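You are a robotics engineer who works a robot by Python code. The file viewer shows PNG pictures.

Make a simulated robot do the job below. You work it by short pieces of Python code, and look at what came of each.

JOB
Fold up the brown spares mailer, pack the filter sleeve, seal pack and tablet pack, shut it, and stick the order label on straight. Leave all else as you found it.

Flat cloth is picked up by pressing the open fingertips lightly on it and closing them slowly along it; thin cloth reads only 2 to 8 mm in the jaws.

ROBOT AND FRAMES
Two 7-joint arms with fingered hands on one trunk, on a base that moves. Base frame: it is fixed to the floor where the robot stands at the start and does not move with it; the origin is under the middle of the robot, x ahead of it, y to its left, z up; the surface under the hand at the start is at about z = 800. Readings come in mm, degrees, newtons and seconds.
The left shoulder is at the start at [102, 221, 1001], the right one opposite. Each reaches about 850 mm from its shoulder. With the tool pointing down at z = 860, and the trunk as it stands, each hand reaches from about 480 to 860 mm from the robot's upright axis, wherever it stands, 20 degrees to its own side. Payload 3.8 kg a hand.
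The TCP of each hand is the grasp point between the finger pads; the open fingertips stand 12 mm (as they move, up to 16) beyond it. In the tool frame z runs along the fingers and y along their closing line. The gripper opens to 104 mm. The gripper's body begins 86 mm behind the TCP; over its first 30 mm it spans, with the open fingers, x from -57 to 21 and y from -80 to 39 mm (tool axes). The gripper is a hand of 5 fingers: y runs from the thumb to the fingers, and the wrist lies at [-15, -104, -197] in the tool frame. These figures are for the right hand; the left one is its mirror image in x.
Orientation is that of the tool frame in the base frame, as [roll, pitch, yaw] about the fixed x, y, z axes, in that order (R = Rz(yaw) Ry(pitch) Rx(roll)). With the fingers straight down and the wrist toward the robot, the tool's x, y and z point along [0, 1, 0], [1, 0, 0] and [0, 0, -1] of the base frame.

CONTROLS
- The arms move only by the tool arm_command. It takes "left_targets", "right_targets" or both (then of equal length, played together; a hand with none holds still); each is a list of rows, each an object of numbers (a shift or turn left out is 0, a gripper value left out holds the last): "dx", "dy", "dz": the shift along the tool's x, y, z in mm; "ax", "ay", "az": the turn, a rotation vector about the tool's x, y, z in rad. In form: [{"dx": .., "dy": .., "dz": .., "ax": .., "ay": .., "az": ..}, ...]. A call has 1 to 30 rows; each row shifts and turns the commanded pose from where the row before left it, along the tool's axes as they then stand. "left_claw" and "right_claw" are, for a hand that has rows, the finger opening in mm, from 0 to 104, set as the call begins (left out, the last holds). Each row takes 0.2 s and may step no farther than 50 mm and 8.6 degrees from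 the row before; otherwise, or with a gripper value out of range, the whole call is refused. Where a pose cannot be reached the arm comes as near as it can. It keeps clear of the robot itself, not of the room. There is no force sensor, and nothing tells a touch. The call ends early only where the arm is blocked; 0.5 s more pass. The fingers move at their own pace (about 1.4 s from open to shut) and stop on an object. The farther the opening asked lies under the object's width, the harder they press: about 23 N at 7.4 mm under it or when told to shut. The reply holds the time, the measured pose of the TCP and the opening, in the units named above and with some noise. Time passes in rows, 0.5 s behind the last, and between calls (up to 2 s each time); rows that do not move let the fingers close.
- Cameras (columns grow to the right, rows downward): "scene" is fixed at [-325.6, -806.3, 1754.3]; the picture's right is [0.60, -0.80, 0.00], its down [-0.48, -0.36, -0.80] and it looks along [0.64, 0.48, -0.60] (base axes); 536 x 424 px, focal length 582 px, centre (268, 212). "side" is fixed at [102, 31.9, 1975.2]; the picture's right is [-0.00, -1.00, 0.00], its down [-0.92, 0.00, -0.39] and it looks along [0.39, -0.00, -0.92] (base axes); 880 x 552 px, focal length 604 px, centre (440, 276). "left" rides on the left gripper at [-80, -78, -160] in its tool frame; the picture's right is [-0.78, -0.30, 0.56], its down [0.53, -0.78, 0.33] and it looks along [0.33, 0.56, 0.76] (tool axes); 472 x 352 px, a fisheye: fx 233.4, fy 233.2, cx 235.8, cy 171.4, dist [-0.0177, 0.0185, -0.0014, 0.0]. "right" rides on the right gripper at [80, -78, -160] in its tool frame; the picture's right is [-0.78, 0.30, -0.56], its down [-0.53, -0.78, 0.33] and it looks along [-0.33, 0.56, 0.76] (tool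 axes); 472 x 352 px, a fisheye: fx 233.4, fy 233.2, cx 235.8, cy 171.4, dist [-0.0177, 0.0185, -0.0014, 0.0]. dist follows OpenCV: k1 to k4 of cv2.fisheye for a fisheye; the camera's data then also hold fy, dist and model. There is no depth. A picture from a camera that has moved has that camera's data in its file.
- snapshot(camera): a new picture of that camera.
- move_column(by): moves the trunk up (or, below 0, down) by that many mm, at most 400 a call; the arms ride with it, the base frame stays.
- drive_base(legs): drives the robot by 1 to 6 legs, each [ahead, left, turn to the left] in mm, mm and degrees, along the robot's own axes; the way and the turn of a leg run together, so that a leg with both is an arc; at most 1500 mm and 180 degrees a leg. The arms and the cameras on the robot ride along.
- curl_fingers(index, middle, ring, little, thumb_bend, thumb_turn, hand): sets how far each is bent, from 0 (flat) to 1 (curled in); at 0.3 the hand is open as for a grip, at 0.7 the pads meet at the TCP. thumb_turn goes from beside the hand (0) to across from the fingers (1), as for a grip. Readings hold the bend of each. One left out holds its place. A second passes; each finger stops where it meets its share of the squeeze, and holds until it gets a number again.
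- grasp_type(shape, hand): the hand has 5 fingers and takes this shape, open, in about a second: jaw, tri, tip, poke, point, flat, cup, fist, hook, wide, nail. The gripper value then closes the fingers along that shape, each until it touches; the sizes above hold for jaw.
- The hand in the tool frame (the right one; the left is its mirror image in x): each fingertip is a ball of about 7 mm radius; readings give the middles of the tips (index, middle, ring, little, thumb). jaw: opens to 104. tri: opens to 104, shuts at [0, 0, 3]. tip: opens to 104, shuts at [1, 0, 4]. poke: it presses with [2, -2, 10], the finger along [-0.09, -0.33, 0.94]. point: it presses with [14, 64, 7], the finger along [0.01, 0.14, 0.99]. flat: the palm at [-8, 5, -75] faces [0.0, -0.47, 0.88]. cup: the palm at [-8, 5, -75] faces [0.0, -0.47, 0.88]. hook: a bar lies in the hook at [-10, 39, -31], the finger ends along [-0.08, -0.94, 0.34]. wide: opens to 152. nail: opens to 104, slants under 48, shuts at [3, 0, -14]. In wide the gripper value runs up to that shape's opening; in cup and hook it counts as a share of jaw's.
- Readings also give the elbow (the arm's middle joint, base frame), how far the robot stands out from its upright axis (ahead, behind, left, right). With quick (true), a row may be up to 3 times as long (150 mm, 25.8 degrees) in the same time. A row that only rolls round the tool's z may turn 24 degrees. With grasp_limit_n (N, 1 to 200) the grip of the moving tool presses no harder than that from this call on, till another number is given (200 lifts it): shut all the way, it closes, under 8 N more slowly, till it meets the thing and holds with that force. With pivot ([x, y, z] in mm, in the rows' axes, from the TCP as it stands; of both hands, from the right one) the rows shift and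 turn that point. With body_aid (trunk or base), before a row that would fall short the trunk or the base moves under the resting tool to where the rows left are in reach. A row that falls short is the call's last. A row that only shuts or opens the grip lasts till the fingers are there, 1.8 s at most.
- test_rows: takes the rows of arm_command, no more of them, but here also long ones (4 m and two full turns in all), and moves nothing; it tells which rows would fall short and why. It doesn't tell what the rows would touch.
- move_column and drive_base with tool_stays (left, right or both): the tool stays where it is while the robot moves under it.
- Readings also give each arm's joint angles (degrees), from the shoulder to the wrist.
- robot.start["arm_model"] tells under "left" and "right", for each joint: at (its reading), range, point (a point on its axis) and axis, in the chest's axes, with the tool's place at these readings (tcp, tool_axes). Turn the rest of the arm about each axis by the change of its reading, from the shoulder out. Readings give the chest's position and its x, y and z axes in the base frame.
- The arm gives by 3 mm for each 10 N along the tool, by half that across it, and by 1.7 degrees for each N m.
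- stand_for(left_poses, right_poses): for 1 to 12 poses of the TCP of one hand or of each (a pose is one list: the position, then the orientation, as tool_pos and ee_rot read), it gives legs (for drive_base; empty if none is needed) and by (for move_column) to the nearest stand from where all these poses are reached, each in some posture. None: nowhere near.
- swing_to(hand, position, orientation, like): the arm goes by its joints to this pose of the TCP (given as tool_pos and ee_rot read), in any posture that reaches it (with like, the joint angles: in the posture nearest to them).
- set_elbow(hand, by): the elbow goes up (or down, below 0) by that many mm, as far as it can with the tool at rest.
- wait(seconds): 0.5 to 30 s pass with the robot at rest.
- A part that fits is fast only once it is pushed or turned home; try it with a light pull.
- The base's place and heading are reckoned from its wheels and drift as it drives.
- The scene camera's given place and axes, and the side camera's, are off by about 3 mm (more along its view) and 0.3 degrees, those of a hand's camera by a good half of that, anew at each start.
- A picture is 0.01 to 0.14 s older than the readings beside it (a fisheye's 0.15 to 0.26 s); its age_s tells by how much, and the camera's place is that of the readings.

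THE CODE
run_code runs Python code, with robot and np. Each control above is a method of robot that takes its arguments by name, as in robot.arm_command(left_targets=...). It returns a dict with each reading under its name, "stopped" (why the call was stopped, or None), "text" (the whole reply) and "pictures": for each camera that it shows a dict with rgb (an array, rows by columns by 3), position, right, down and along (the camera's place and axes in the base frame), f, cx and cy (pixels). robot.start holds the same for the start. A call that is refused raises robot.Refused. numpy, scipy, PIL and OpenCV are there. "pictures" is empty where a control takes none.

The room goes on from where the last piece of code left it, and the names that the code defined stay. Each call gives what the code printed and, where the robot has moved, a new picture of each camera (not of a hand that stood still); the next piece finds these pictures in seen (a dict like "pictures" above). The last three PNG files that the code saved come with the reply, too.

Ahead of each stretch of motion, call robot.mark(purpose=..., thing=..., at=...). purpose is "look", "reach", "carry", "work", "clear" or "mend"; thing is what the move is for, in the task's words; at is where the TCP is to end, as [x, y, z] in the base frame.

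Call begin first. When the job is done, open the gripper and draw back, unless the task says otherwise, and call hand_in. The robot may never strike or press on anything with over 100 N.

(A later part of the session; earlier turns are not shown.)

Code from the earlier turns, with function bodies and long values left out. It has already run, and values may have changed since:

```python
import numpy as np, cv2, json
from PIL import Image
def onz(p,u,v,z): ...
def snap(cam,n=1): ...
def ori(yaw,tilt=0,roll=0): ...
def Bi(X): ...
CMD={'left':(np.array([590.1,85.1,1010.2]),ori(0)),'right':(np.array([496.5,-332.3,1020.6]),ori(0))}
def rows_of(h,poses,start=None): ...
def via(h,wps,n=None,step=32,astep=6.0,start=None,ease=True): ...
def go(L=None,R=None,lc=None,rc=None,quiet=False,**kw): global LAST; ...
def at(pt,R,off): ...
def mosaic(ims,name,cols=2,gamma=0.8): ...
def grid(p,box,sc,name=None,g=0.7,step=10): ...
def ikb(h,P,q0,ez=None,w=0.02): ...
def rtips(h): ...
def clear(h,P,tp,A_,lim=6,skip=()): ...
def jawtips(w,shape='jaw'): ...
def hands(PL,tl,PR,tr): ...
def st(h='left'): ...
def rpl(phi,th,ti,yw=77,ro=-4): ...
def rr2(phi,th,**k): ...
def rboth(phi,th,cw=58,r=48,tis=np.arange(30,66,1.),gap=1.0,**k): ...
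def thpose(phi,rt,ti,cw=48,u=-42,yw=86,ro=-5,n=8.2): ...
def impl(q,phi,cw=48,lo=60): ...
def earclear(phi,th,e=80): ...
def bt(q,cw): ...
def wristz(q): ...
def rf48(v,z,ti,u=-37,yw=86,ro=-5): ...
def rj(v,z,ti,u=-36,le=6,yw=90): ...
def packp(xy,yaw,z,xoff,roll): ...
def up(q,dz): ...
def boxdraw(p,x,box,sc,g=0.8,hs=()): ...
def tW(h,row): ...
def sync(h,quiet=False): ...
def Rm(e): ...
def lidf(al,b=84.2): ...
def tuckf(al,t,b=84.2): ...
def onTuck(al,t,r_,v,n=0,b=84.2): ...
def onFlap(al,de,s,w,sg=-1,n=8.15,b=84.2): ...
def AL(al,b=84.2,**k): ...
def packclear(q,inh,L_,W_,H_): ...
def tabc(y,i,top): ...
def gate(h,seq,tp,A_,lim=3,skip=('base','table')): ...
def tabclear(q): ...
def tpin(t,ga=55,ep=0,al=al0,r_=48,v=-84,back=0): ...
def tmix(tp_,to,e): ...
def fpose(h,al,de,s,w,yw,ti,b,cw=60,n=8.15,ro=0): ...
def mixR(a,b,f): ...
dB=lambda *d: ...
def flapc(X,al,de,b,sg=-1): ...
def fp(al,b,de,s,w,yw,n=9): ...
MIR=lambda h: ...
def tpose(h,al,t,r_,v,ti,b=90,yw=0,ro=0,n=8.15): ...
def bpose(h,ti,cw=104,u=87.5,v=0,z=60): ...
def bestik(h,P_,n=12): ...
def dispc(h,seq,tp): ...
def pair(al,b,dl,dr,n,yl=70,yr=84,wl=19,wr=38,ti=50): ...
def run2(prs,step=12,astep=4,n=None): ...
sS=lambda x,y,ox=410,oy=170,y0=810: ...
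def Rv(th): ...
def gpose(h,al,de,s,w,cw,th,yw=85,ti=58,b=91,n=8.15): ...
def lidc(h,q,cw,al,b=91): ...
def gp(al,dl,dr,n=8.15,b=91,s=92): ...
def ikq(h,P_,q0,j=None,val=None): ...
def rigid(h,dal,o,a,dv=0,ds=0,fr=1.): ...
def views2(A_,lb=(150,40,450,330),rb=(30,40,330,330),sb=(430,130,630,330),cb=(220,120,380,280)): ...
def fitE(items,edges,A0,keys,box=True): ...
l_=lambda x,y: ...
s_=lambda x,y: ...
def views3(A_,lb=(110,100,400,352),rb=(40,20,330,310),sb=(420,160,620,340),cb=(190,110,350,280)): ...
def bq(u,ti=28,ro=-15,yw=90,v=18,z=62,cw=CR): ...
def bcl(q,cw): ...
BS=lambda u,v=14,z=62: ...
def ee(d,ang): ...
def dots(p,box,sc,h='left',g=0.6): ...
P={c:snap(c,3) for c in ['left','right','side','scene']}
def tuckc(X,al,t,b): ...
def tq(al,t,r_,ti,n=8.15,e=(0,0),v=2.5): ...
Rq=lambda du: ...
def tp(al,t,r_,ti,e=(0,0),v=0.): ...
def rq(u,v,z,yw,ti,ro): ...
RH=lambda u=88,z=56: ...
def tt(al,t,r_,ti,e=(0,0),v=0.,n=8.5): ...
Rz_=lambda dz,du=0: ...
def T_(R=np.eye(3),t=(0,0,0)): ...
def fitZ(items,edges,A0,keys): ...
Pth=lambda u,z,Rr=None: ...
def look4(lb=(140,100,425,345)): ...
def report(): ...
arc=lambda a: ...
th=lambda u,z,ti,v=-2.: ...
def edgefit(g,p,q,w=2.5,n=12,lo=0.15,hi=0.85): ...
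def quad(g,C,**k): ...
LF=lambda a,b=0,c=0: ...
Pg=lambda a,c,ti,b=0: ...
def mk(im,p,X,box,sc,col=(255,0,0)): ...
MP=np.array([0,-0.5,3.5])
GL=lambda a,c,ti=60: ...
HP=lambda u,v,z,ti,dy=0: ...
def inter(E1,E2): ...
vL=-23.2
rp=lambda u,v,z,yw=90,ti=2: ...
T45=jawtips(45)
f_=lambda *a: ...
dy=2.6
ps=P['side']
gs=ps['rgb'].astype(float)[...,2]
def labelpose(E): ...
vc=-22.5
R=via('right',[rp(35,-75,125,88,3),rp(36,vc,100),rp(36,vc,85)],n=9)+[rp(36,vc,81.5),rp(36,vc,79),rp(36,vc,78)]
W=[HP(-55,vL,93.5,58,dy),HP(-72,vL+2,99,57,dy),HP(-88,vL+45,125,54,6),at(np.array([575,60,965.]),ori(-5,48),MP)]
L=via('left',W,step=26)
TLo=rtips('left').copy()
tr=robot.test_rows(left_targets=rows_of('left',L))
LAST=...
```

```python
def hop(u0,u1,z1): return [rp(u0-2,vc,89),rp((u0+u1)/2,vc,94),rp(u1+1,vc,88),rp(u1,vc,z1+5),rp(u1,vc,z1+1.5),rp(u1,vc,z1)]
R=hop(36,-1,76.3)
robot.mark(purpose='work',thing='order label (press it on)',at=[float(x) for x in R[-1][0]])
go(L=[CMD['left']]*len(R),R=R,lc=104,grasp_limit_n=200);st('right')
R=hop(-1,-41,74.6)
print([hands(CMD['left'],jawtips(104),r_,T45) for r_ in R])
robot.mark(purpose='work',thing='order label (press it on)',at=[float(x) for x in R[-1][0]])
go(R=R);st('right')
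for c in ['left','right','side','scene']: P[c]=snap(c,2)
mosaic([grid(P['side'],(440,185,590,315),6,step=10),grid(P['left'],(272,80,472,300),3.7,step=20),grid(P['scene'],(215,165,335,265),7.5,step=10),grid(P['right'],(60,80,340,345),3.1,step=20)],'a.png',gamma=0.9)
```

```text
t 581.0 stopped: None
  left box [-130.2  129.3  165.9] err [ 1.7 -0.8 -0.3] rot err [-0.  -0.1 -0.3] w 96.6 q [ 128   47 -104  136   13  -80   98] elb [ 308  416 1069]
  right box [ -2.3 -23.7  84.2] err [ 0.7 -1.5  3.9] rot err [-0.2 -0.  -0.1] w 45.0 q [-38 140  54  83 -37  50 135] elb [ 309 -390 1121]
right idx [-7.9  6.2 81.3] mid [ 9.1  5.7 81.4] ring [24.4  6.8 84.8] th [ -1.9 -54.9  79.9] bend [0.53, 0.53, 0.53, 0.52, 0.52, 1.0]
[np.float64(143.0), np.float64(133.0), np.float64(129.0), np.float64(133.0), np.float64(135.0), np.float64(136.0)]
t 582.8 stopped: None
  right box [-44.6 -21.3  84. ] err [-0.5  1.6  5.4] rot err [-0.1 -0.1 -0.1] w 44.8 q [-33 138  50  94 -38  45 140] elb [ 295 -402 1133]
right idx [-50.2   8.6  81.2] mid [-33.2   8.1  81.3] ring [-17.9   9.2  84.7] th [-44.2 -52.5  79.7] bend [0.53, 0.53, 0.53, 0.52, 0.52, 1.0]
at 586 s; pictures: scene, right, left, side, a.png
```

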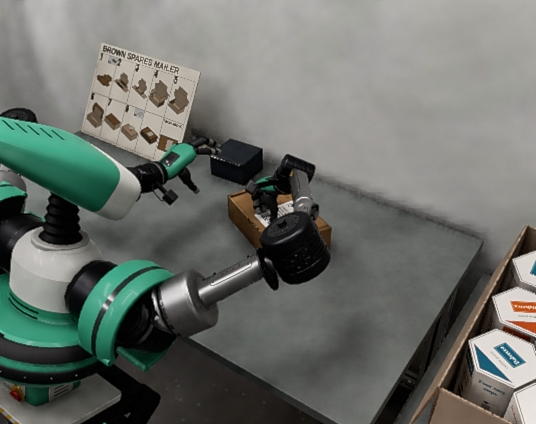

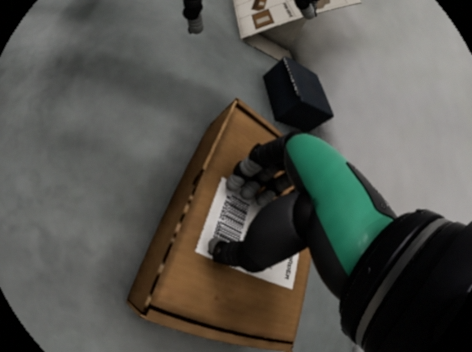

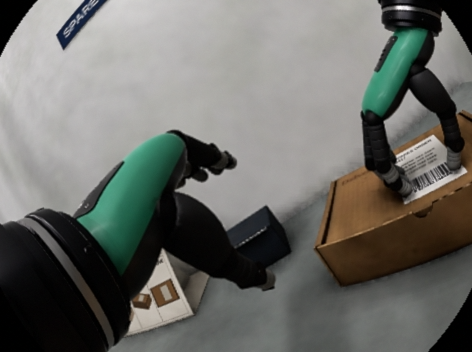

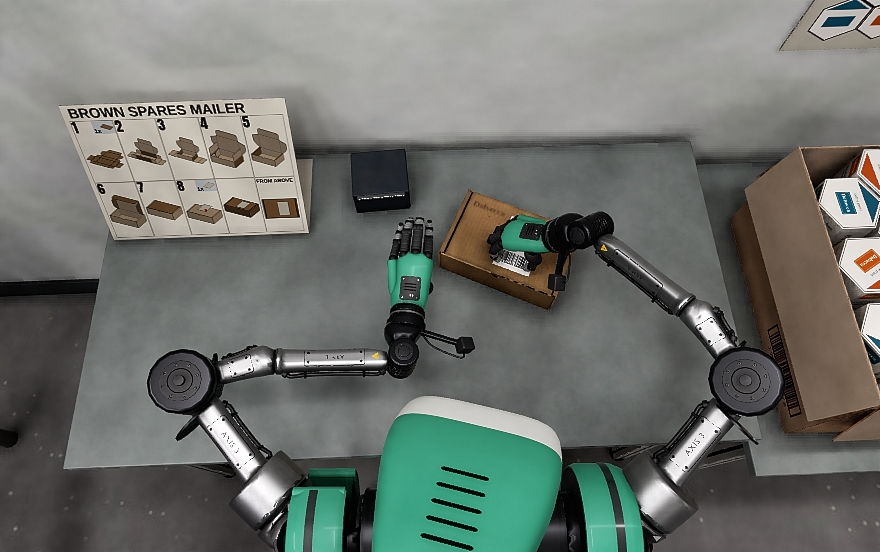

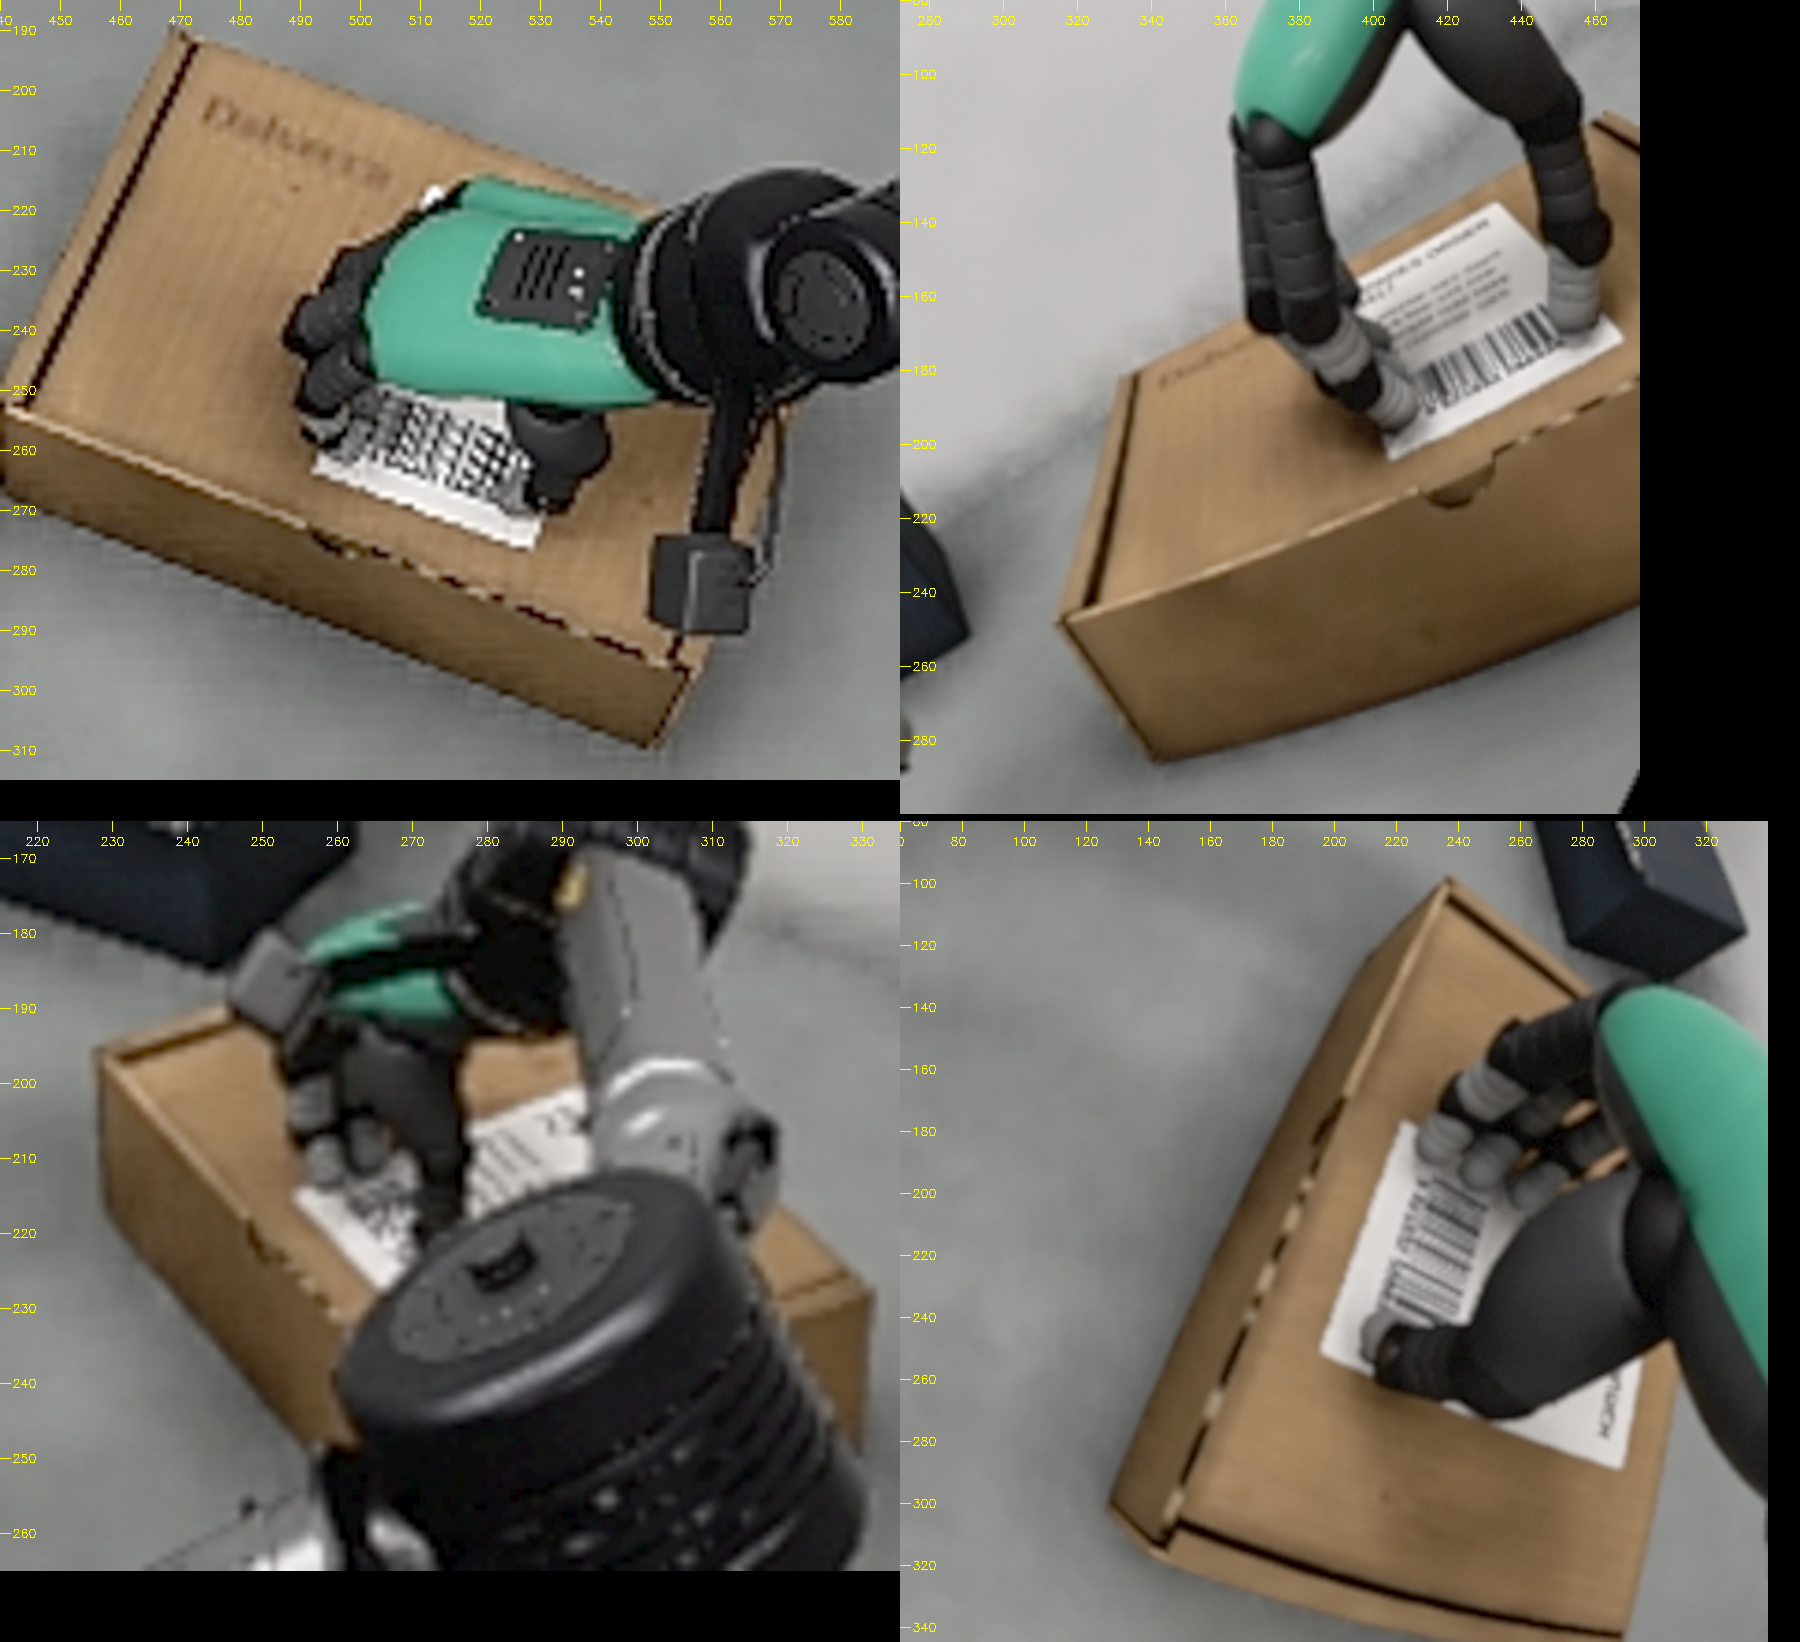

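```python
up_=rp(-41,vc,105)
R=via('right',[rp(-35,-70,160,82,6),(np.array([545,-320,1000.]),ori(38,15))],start=up_,step=36)
q=np.array(LAST['right_joint angles'])
for p in R[::2]+[R[-1]]:
    q,e,el=ikb('right',p,q);print(p[0].round(0),q.round(0),round(e,1),el.round(0),(p[0]+p[1]@[-15,-104,-197.]).round(0))
tr=robot.test_rows(right_targets=rows_of('right',[up_]+R));print(tr['text'])
if 'every row is in reach' in tr['text']:
    robot.mark(purpose='clear',thing='mailer',at=[float(x) for x in R[-1][0]])
    go(R=[rp(-41,vc,86),up_],quiet=True);go(R=R,rc=104)
    for c in ['left','right','side','scene']: P[c]=snap(c,4)
    mosaic([grid(P['side'],(430,180,590,320),5.8,step=10),grid(P['left'],(272,80,472,300),3.7,step=20),grid(P['scene'],(215,165,345,275),7.2,step=10),grid(P['right'],(40,0,300,230),3.5,step=20)],'a.png',gamma=0.9)
```

```text
[ 589. -126.  929.] [-28. 135.  51.  94. -38.  49. 143.] 0.0 [ 274. -411. 1145.] [ 552. -235. 1120.]
[ 578. -166.  968.] [-19. 127.  48.  98. -40.  50. 149.] 0.0 [ 235. -441. 1145.] [ 523. -280. 1152.]
[ 562. -234.  991.] [ -9. 114.  43. 104. -49.  52. 156.] 0.0 [ 182. -481. 1115.] [ 479. -346. 1165.]
[ 549. -296.  999.] [ -3. 101.  42. 106. -59.  57. 161.] 0.0 [ 148. -504. 1067.] [ 446. -404. 1166.]
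[ 545. -320. 1000.] [ -1.  96.  42. 106. -62.  60. 162.] 0.0 [ 138. -510. 1047.] [ 435. -425. 1163.]
every row is in reach
right fingertips at the last pose, as now bent (base frame): [[564.0, -298.0, 1004.0], [575.0, -311.0, 1004.0], [585.0, -324.0, 1008.0], [593.0, -336.0, 1020.0], [523.0, -338.0, 990.0]]
t 590.8 stopped: None
  right box [  -2.3 -230.9  197.3] err [ 1.8 -1.8 -1.2] rot err [ 0.2 -0.2  0. ] w 103.4 q [  6  97  35 106 -61  59 161] elb [ 136 -511 1049]
at 596 s; pictures: scene, right, side, a.png
```

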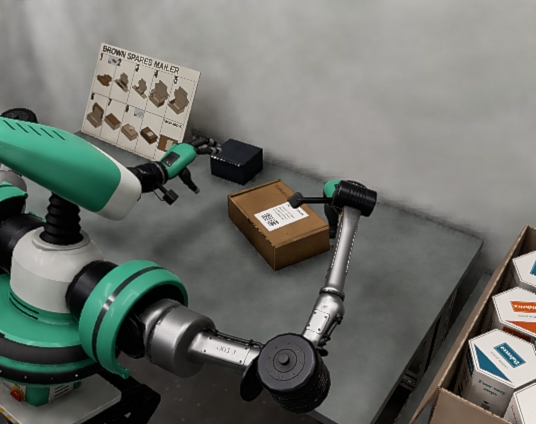

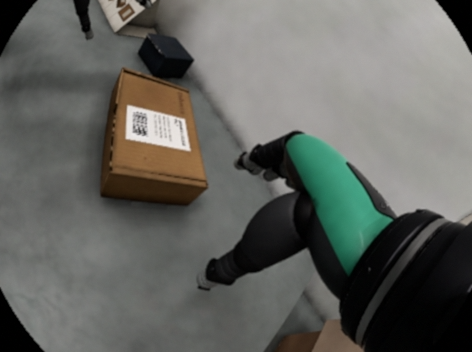

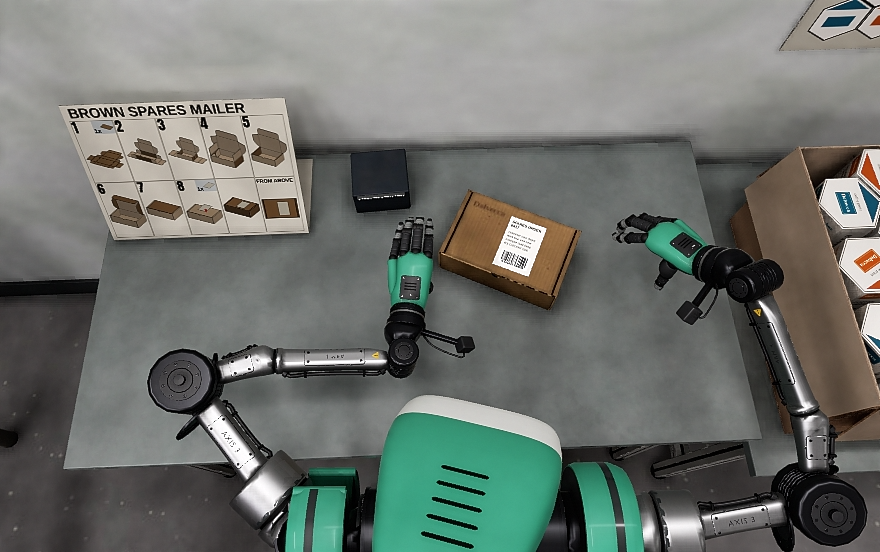

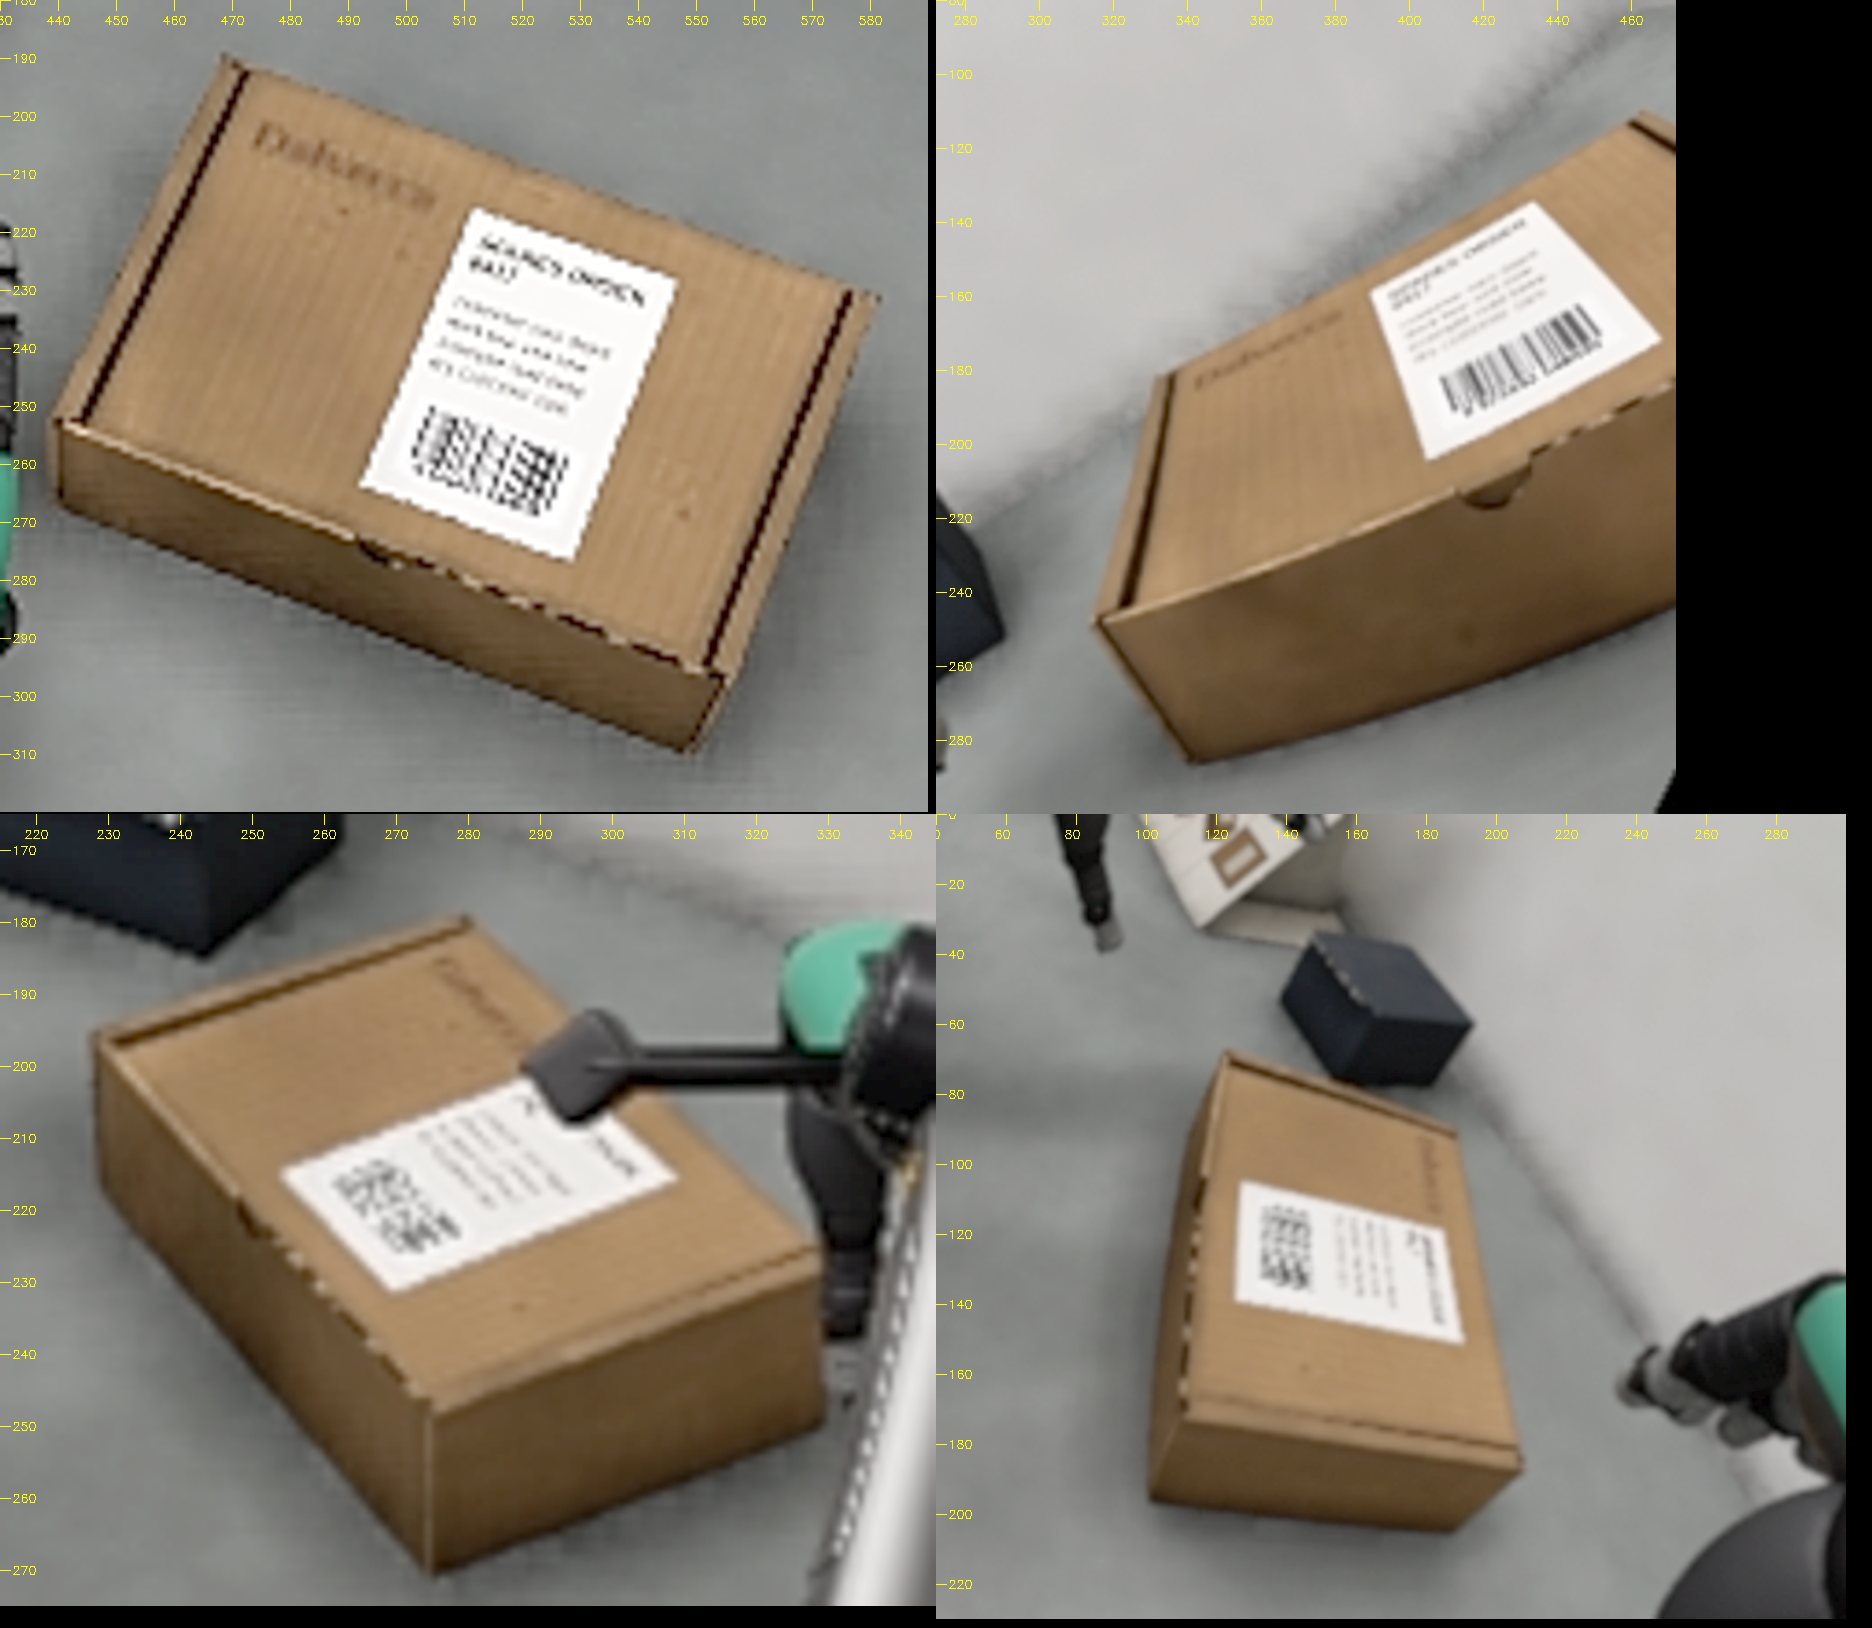

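```python
ps=snap('side',10);gs=ps['rgb'].astype(float)[...,2]
labelpose(dict(far=((511.5,215.7),(547,228.3)),left=((511.5,215.7),(491.8,263.7)),right=((547,228.3),(528.5,276.8)),near=((491.8,263.7),(528.5,276.8))))
g2=ps['rgb'].astype(float);g2=g2[...,0]-g2[...,2]
for nm,(p,q) in dict(back=((474,191.5),(576,229)),left=((468.8,189.7),(439,251.7)),right=((581.3,231),(554.5,297.3))).items():
    E=edgefit(g2,f_(*p),f_(*q),w=1.6,n=40,lo=0.05,hi=0.95);X=[Bi(onz(ps,*(E[0]+s*E[1]),875.5)) for s in(-25,25)];d=X[1]-X[0];print('box',nm,np.mean(X,0).round(1),round((np.degrees(np.arctan2(d[1],d[0]))+45)%90-45,2))
s0=robot.start['pictures']['side']['rgb'];Image.fromarray(np.vstack([s0,ps['rgb']])).resize((1408,1766)).save('a.png')
print(clear('left',CMD['left'],jawtips(104),AL(0,92,t=90),150)[:1],clear('right',CMD['right'],jawtips(104),AL(0,92,t=90),200)[:1],LAST['left_width'],LAST['right_width'])
```

```text
far [ 56.7 -18.5  73.5] 1.59
left [-2.9 17.9 73.5] 1.46
right [ -0.6 -58.3  73.5] 1.25
near [-59.2 -21.4  73.5] 1.27
box back [78.9 -0.7 74. ] 0.34
box left [ -1.3 124.6  74. ] 0.23
box right [  -0.3 -123.5   74. ] -0.07
[(92.9, 'sL', 'thT')] [(140.3, 'sR', 'ixT')] 96.6 103.4
at 601 s; pictures: a.png
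```

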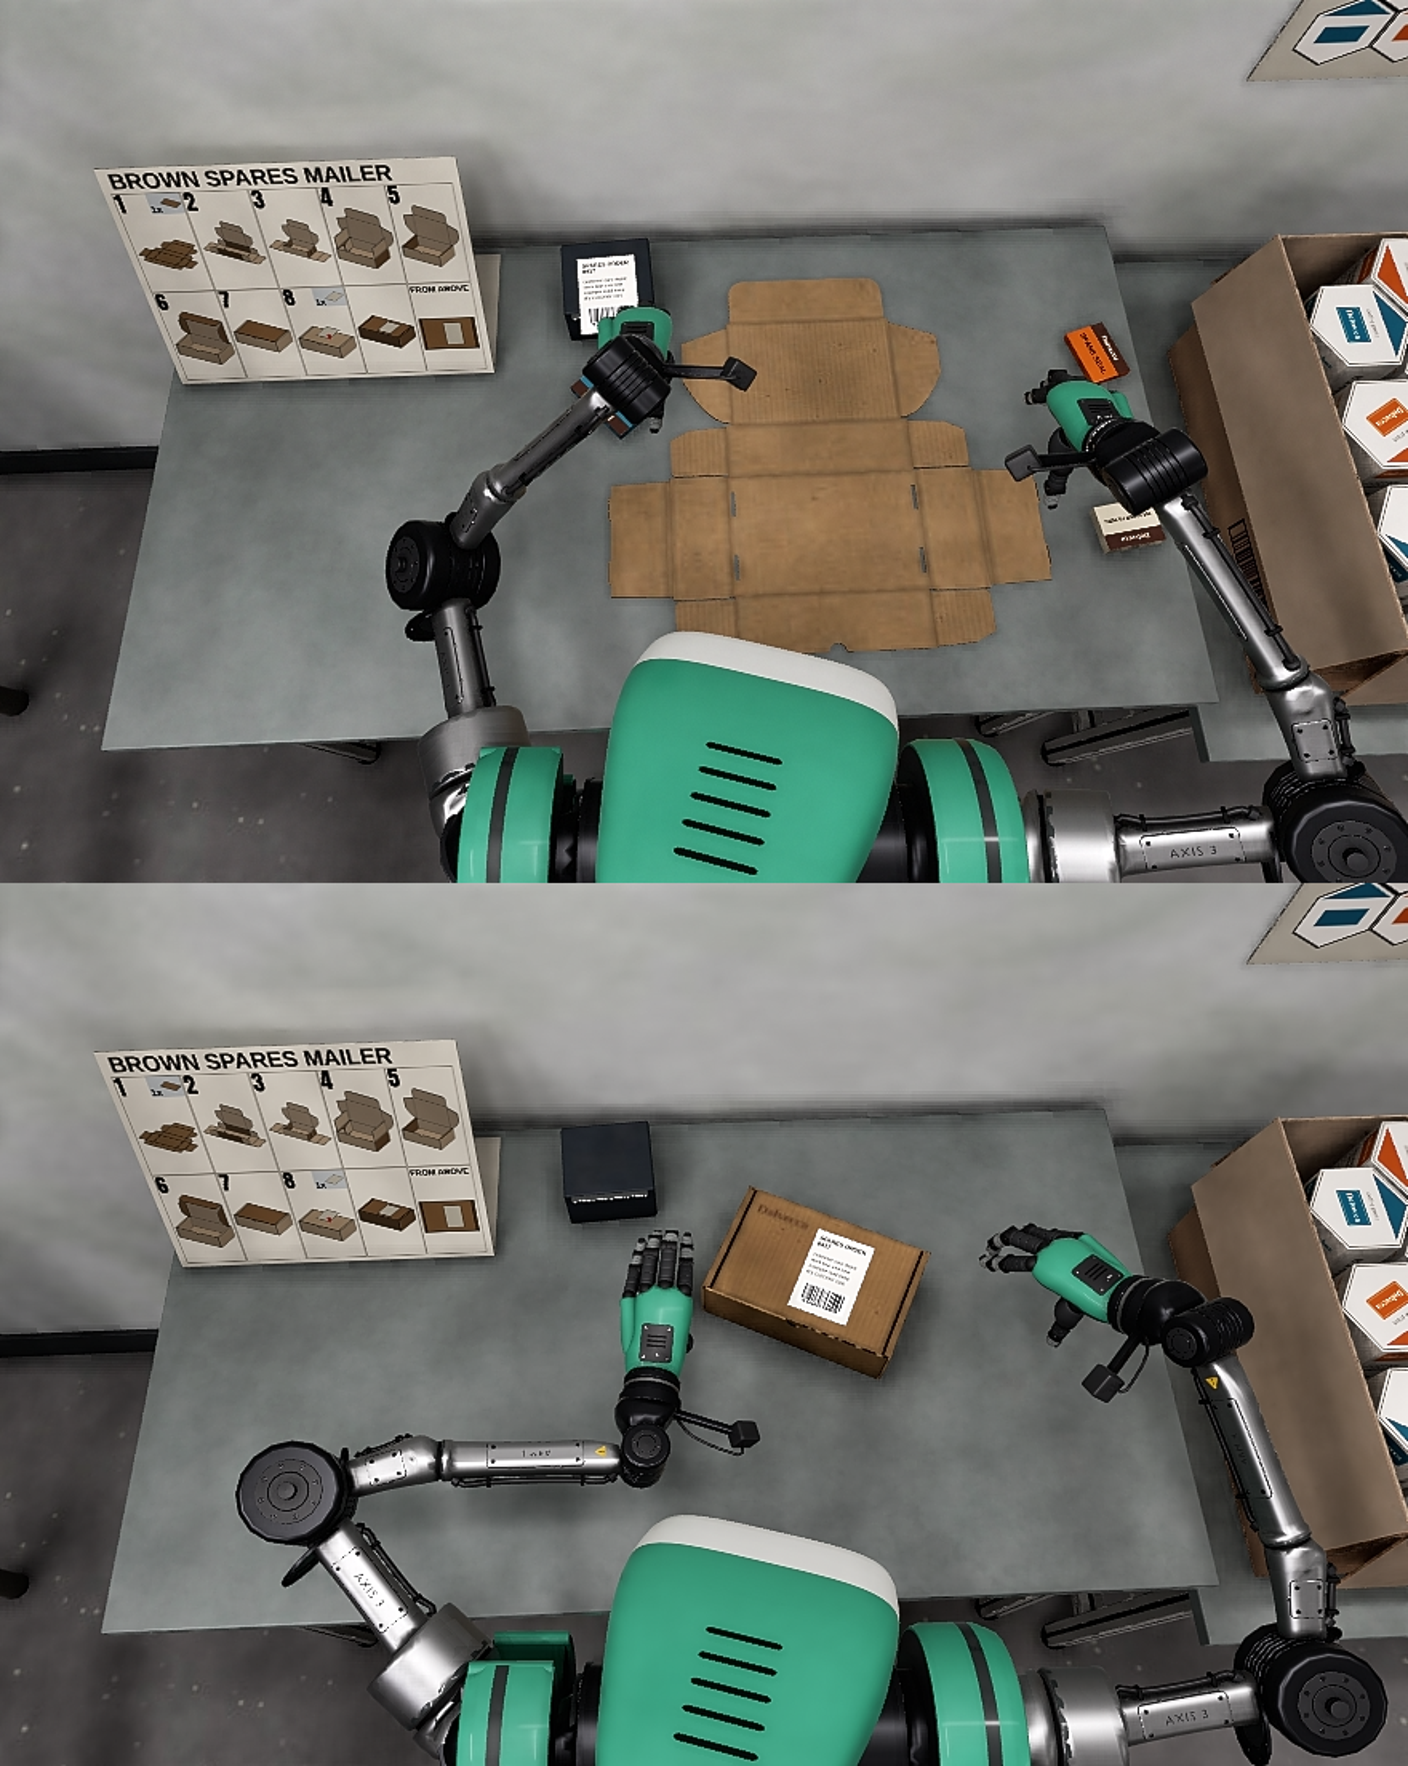

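Request:
hand_in()

```text
Handed in.
```

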